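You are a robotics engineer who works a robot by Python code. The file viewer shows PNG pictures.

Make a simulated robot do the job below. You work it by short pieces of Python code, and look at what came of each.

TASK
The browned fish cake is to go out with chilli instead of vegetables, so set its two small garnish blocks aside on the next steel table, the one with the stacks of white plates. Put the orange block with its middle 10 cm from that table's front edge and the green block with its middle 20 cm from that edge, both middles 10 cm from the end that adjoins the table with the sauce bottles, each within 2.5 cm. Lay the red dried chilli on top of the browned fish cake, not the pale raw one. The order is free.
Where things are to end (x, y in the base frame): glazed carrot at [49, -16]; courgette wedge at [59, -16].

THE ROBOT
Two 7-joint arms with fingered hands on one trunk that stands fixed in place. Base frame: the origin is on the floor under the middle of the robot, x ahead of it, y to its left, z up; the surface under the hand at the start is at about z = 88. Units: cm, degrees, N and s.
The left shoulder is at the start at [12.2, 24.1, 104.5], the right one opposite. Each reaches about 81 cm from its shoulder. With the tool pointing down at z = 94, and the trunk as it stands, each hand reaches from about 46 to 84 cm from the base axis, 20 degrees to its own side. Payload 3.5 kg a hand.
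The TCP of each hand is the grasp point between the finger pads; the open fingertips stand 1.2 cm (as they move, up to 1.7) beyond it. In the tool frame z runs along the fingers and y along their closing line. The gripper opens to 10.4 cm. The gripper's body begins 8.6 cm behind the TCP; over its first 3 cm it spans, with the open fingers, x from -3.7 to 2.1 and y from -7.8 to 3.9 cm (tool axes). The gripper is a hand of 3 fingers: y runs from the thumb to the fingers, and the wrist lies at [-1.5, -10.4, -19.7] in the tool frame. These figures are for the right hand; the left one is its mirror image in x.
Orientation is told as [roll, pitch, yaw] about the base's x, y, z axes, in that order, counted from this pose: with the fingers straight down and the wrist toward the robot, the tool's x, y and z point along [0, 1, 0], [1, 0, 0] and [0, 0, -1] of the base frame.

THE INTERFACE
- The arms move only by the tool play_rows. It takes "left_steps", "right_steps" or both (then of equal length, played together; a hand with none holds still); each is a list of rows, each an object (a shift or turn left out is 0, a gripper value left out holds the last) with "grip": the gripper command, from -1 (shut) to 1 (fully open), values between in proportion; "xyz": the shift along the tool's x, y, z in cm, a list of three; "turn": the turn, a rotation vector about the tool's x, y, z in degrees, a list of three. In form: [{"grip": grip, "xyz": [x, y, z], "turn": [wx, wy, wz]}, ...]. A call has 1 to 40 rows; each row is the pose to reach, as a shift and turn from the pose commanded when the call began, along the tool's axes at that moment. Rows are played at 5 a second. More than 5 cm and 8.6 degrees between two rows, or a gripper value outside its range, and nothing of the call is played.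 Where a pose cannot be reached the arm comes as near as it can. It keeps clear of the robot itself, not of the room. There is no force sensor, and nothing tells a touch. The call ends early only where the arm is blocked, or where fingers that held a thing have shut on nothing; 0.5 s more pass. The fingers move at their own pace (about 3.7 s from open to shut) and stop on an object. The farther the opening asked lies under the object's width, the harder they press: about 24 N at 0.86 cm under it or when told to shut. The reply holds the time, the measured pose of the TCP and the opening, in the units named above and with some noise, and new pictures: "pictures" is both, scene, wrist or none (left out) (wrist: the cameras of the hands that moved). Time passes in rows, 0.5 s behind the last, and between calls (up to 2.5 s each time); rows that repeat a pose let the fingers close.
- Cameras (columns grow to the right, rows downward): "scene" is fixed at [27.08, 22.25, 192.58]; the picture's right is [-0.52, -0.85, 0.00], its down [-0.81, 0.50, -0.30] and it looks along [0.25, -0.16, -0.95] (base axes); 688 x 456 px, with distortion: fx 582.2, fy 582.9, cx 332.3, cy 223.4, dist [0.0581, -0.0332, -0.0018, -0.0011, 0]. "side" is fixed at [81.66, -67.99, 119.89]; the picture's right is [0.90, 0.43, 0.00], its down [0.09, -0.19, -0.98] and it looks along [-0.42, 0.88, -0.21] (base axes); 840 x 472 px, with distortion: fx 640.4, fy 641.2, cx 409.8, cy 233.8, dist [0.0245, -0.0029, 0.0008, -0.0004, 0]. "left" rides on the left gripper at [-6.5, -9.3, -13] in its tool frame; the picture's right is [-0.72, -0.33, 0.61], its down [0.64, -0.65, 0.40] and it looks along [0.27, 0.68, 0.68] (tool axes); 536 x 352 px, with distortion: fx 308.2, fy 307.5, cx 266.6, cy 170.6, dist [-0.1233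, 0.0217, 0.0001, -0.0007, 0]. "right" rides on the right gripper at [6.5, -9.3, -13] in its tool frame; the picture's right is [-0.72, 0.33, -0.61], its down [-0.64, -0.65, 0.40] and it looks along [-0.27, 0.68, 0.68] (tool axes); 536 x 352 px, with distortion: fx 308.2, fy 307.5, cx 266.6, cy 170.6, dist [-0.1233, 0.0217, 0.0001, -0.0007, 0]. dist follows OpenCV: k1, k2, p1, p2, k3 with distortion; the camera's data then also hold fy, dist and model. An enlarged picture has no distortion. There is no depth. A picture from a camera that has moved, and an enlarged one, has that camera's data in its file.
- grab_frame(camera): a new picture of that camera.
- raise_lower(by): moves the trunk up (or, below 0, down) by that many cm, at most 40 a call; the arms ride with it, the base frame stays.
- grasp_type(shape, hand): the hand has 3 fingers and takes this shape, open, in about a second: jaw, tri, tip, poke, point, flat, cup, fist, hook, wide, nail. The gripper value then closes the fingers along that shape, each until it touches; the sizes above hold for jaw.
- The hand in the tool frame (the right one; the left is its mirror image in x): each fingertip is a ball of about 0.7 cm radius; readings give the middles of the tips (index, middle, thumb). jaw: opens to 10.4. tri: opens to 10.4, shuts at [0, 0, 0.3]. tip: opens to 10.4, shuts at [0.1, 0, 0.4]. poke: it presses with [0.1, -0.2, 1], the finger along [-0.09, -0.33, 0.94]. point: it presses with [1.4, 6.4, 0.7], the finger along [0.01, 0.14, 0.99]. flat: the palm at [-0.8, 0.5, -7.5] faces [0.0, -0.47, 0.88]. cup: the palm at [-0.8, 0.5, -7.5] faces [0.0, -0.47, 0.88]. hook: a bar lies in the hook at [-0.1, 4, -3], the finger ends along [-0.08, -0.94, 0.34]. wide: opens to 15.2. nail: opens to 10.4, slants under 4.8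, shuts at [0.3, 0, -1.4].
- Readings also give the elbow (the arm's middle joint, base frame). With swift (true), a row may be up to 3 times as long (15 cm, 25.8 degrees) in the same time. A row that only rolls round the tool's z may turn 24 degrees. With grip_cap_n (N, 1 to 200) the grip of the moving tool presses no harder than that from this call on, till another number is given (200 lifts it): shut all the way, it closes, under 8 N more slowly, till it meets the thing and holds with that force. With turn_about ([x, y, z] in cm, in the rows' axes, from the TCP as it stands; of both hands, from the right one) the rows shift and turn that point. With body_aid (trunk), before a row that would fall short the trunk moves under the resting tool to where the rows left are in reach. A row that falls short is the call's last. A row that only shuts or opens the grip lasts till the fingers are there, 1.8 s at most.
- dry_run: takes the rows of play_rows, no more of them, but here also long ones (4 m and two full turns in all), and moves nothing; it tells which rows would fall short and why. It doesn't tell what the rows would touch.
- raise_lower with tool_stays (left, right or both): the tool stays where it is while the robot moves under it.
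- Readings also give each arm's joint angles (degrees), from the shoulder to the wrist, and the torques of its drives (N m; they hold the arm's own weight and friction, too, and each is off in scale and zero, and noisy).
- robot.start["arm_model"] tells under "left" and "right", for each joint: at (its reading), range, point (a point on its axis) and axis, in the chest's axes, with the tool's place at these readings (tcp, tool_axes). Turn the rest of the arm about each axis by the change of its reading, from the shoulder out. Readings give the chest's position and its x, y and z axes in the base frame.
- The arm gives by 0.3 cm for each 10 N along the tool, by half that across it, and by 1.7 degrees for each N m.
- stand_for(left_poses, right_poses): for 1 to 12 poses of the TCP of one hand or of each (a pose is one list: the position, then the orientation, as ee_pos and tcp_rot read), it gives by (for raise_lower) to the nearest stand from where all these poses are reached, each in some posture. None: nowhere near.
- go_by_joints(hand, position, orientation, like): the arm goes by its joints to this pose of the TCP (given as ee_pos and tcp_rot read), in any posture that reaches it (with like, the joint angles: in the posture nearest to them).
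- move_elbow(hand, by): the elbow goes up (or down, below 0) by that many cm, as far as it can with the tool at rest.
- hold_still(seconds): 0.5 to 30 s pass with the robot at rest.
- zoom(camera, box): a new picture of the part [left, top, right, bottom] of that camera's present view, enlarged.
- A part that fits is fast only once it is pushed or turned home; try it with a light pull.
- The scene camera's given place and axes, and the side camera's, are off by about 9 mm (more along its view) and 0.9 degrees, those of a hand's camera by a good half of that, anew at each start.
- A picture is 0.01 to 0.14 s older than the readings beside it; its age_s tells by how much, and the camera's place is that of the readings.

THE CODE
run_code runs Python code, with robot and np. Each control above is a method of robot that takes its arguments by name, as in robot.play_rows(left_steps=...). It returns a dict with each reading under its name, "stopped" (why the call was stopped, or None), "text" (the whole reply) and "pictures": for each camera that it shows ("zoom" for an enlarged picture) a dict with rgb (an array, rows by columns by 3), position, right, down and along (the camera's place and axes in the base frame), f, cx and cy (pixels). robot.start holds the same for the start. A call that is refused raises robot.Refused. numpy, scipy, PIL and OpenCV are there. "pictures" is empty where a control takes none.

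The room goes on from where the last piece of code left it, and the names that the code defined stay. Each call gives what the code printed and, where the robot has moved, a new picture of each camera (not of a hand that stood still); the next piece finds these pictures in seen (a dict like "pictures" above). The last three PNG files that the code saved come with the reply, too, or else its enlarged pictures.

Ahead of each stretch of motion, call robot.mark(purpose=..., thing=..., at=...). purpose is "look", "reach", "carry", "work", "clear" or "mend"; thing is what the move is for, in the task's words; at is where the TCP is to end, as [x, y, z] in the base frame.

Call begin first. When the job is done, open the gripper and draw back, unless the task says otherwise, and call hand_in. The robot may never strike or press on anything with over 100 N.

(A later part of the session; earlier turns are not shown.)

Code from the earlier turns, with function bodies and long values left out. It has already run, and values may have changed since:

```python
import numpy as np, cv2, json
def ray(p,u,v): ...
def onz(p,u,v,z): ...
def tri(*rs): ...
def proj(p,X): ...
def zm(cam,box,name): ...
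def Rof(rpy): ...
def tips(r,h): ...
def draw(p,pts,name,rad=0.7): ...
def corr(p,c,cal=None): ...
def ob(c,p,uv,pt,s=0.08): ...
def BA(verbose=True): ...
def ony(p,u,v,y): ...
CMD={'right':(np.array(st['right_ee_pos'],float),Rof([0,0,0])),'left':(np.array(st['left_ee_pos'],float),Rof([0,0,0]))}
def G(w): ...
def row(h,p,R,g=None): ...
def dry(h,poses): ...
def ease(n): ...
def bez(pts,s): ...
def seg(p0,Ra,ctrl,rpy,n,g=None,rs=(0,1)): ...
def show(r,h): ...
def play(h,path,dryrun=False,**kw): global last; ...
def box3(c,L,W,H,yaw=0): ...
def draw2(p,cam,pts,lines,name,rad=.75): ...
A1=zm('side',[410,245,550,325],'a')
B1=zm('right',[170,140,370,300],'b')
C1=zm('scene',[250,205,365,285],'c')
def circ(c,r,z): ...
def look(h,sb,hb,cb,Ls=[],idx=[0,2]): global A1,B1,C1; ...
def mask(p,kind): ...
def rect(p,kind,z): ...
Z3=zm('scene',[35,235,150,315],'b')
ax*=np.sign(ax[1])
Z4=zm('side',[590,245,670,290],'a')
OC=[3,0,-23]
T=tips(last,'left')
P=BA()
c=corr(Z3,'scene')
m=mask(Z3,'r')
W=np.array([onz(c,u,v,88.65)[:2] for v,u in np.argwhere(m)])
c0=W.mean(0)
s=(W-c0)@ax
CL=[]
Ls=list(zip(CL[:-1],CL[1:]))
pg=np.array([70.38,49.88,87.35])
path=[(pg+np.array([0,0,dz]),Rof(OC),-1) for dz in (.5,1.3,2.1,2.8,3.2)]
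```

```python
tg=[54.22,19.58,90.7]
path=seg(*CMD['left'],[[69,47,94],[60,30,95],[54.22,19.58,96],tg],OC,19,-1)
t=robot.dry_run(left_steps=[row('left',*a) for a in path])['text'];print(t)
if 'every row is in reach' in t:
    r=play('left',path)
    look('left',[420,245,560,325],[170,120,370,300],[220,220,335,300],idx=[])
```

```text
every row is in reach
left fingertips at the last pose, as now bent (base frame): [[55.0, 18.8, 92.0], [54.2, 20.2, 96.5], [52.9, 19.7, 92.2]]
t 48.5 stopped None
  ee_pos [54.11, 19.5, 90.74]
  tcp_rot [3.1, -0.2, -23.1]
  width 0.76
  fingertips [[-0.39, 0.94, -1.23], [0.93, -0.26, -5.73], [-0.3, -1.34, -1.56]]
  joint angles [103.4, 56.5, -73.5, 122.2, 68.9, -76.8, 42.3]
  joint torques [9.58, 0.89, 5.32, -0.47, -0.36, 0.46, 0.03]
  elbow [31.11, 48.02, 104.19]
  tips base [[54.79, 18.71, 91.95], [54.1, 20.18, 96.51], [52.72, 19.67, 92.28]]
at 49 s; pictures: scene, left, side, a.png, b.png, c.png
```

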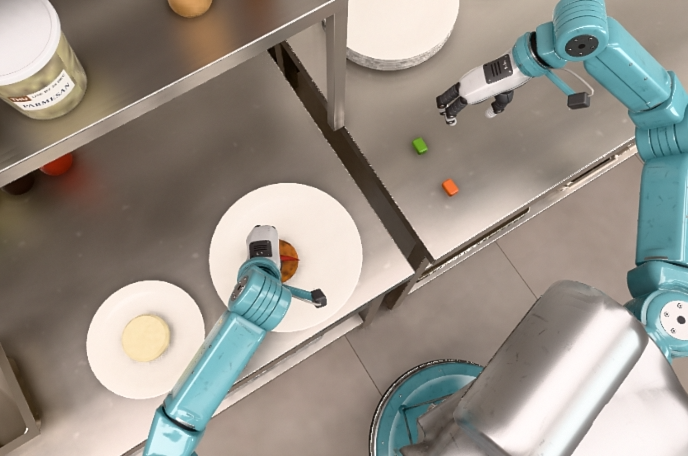

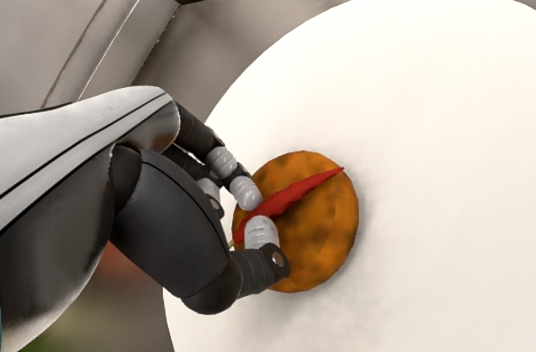

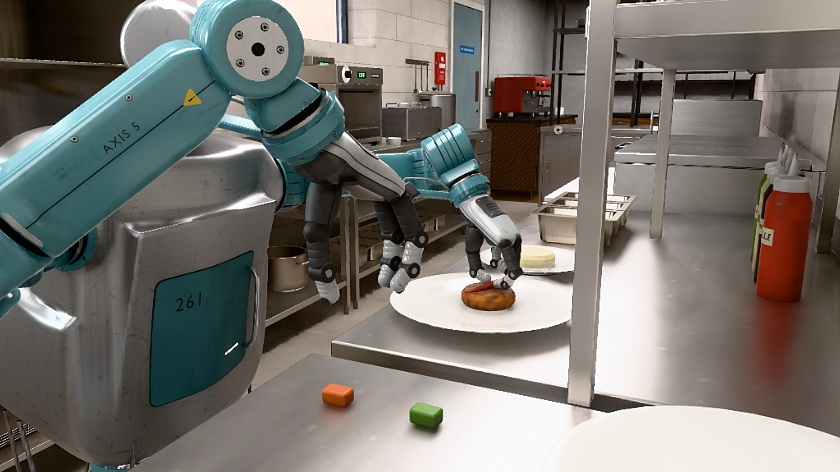

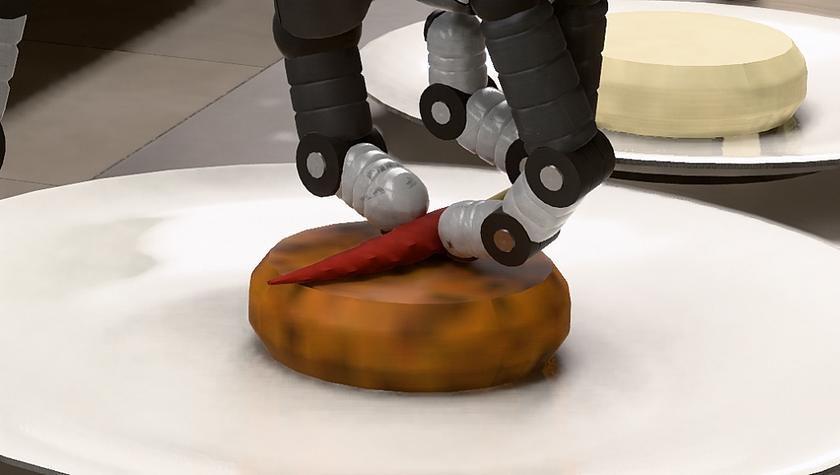

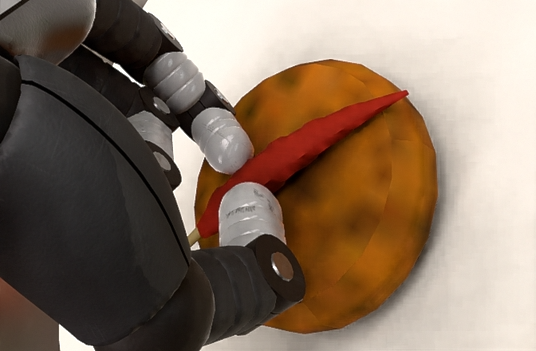

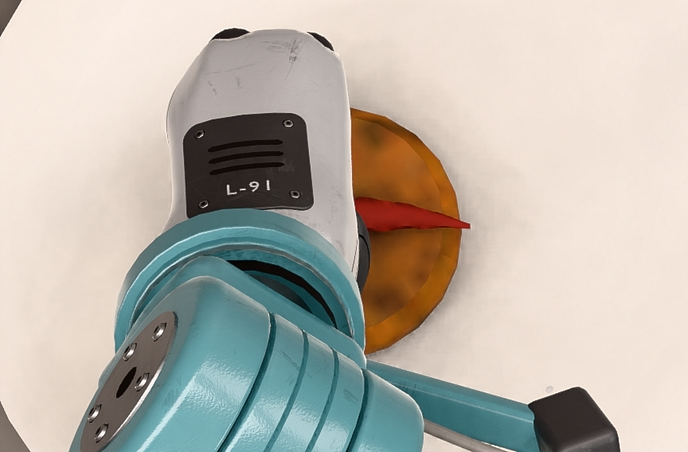

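```python
robot.mark(purpose='clear',thing='red dried chilli',at=[52,30,105])
p,Rg=CMD['left']
up=seg(p,Rg,[[p[0],p[1],99],[p[0],p[1]+1,102],[52,30,105]],[0,0,-10],12,G(2.9),rs=(.4,1))
up=[(a,b,g if a[2]<95 else 1.0) for a,b,g in up]
path=[(p,Rg,G(2.9))]+up
r=play('left',path)
A2=zm('side',[430,255,550,325],'a');C2=zm('scene',[220,220,335,300],'c')
c=corr(C2,'scene');a=corr(A2,'side')
D2=zm('scene',[340,110,540,290],'b');d=corr(D2,'scene')
for k in 'og':
    X=onz(d,*np.argwhere(mask(D2,k)).mean(0)[::-1],88.8);print(k,X.round(2),'from front edge',round(X[0]-P['cR'][0],2),'from end',round(P['cR'][1]-X[1],2))
```

```text
t 52.3 stopped None
  ee_pos [51.93, 29.97, 105.1]
  tcp_rot [0.0, 0.0, -10.1]
  width 10.02
  fingertips [[-0.03, 5.5, 0.39], [0.91, -0.41, -4.66], [0.06, -6.0, 0.16]]
  joint angles [119.1, 65.1, -62.9, 111.9, 87.0, -94.1, 36.3]
  joint torques [8.77, -2.16, 4.47, -1.81, -0.34, 0.41, 0.1]
  elbow [26.44, 50.23, 109.04]
  tips base [[57.34, 28.98, 104.71], [51.69, 30.94, 109.76], [46.03, 31.08, 104.94]]
o [ 49.26 -16.19  88.8 ] from front edge 9.94 from end 9.99
g [ 59.21 -16.1   88.8 ] from front edge 19.89 from end 9.9
at 52 s; pictures: scene, left, side, a.png, c.png, b.png
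```

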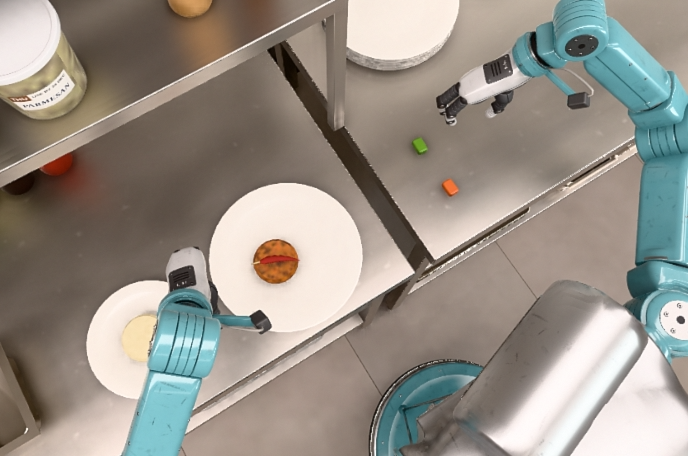

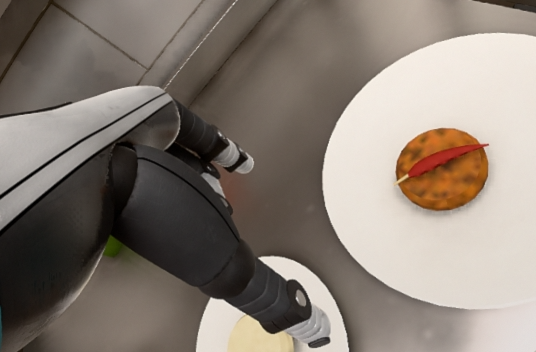

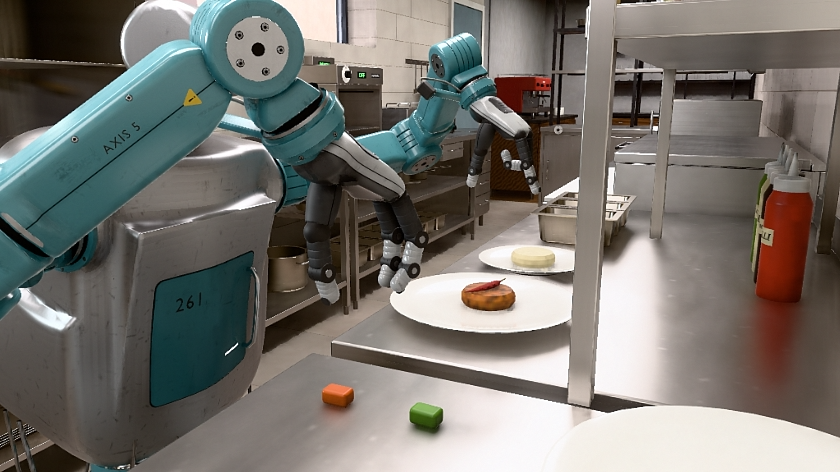

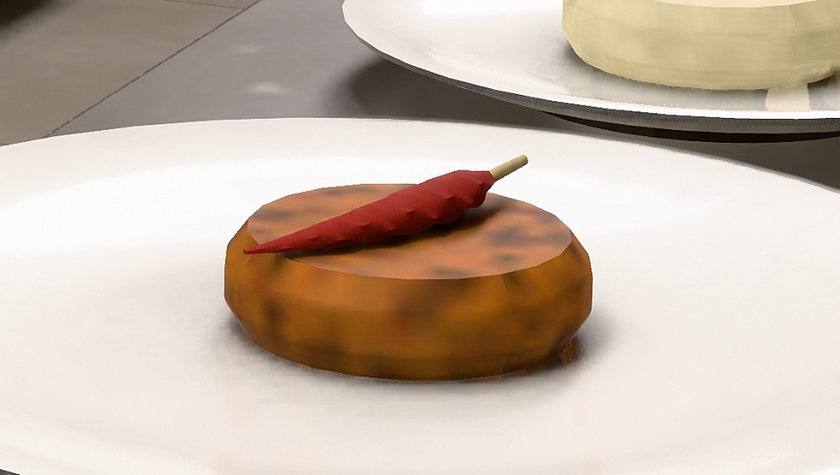

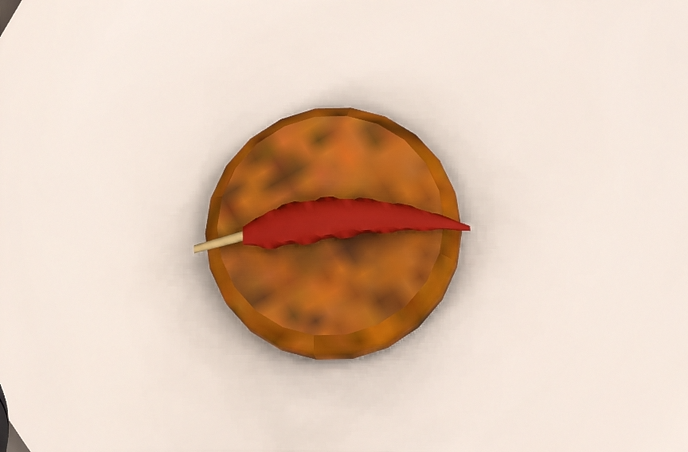

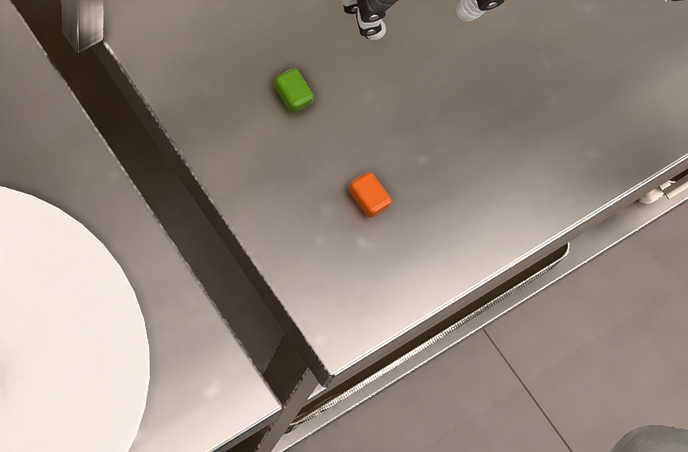

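Request:
hand_in()

```text
Handed in.
```

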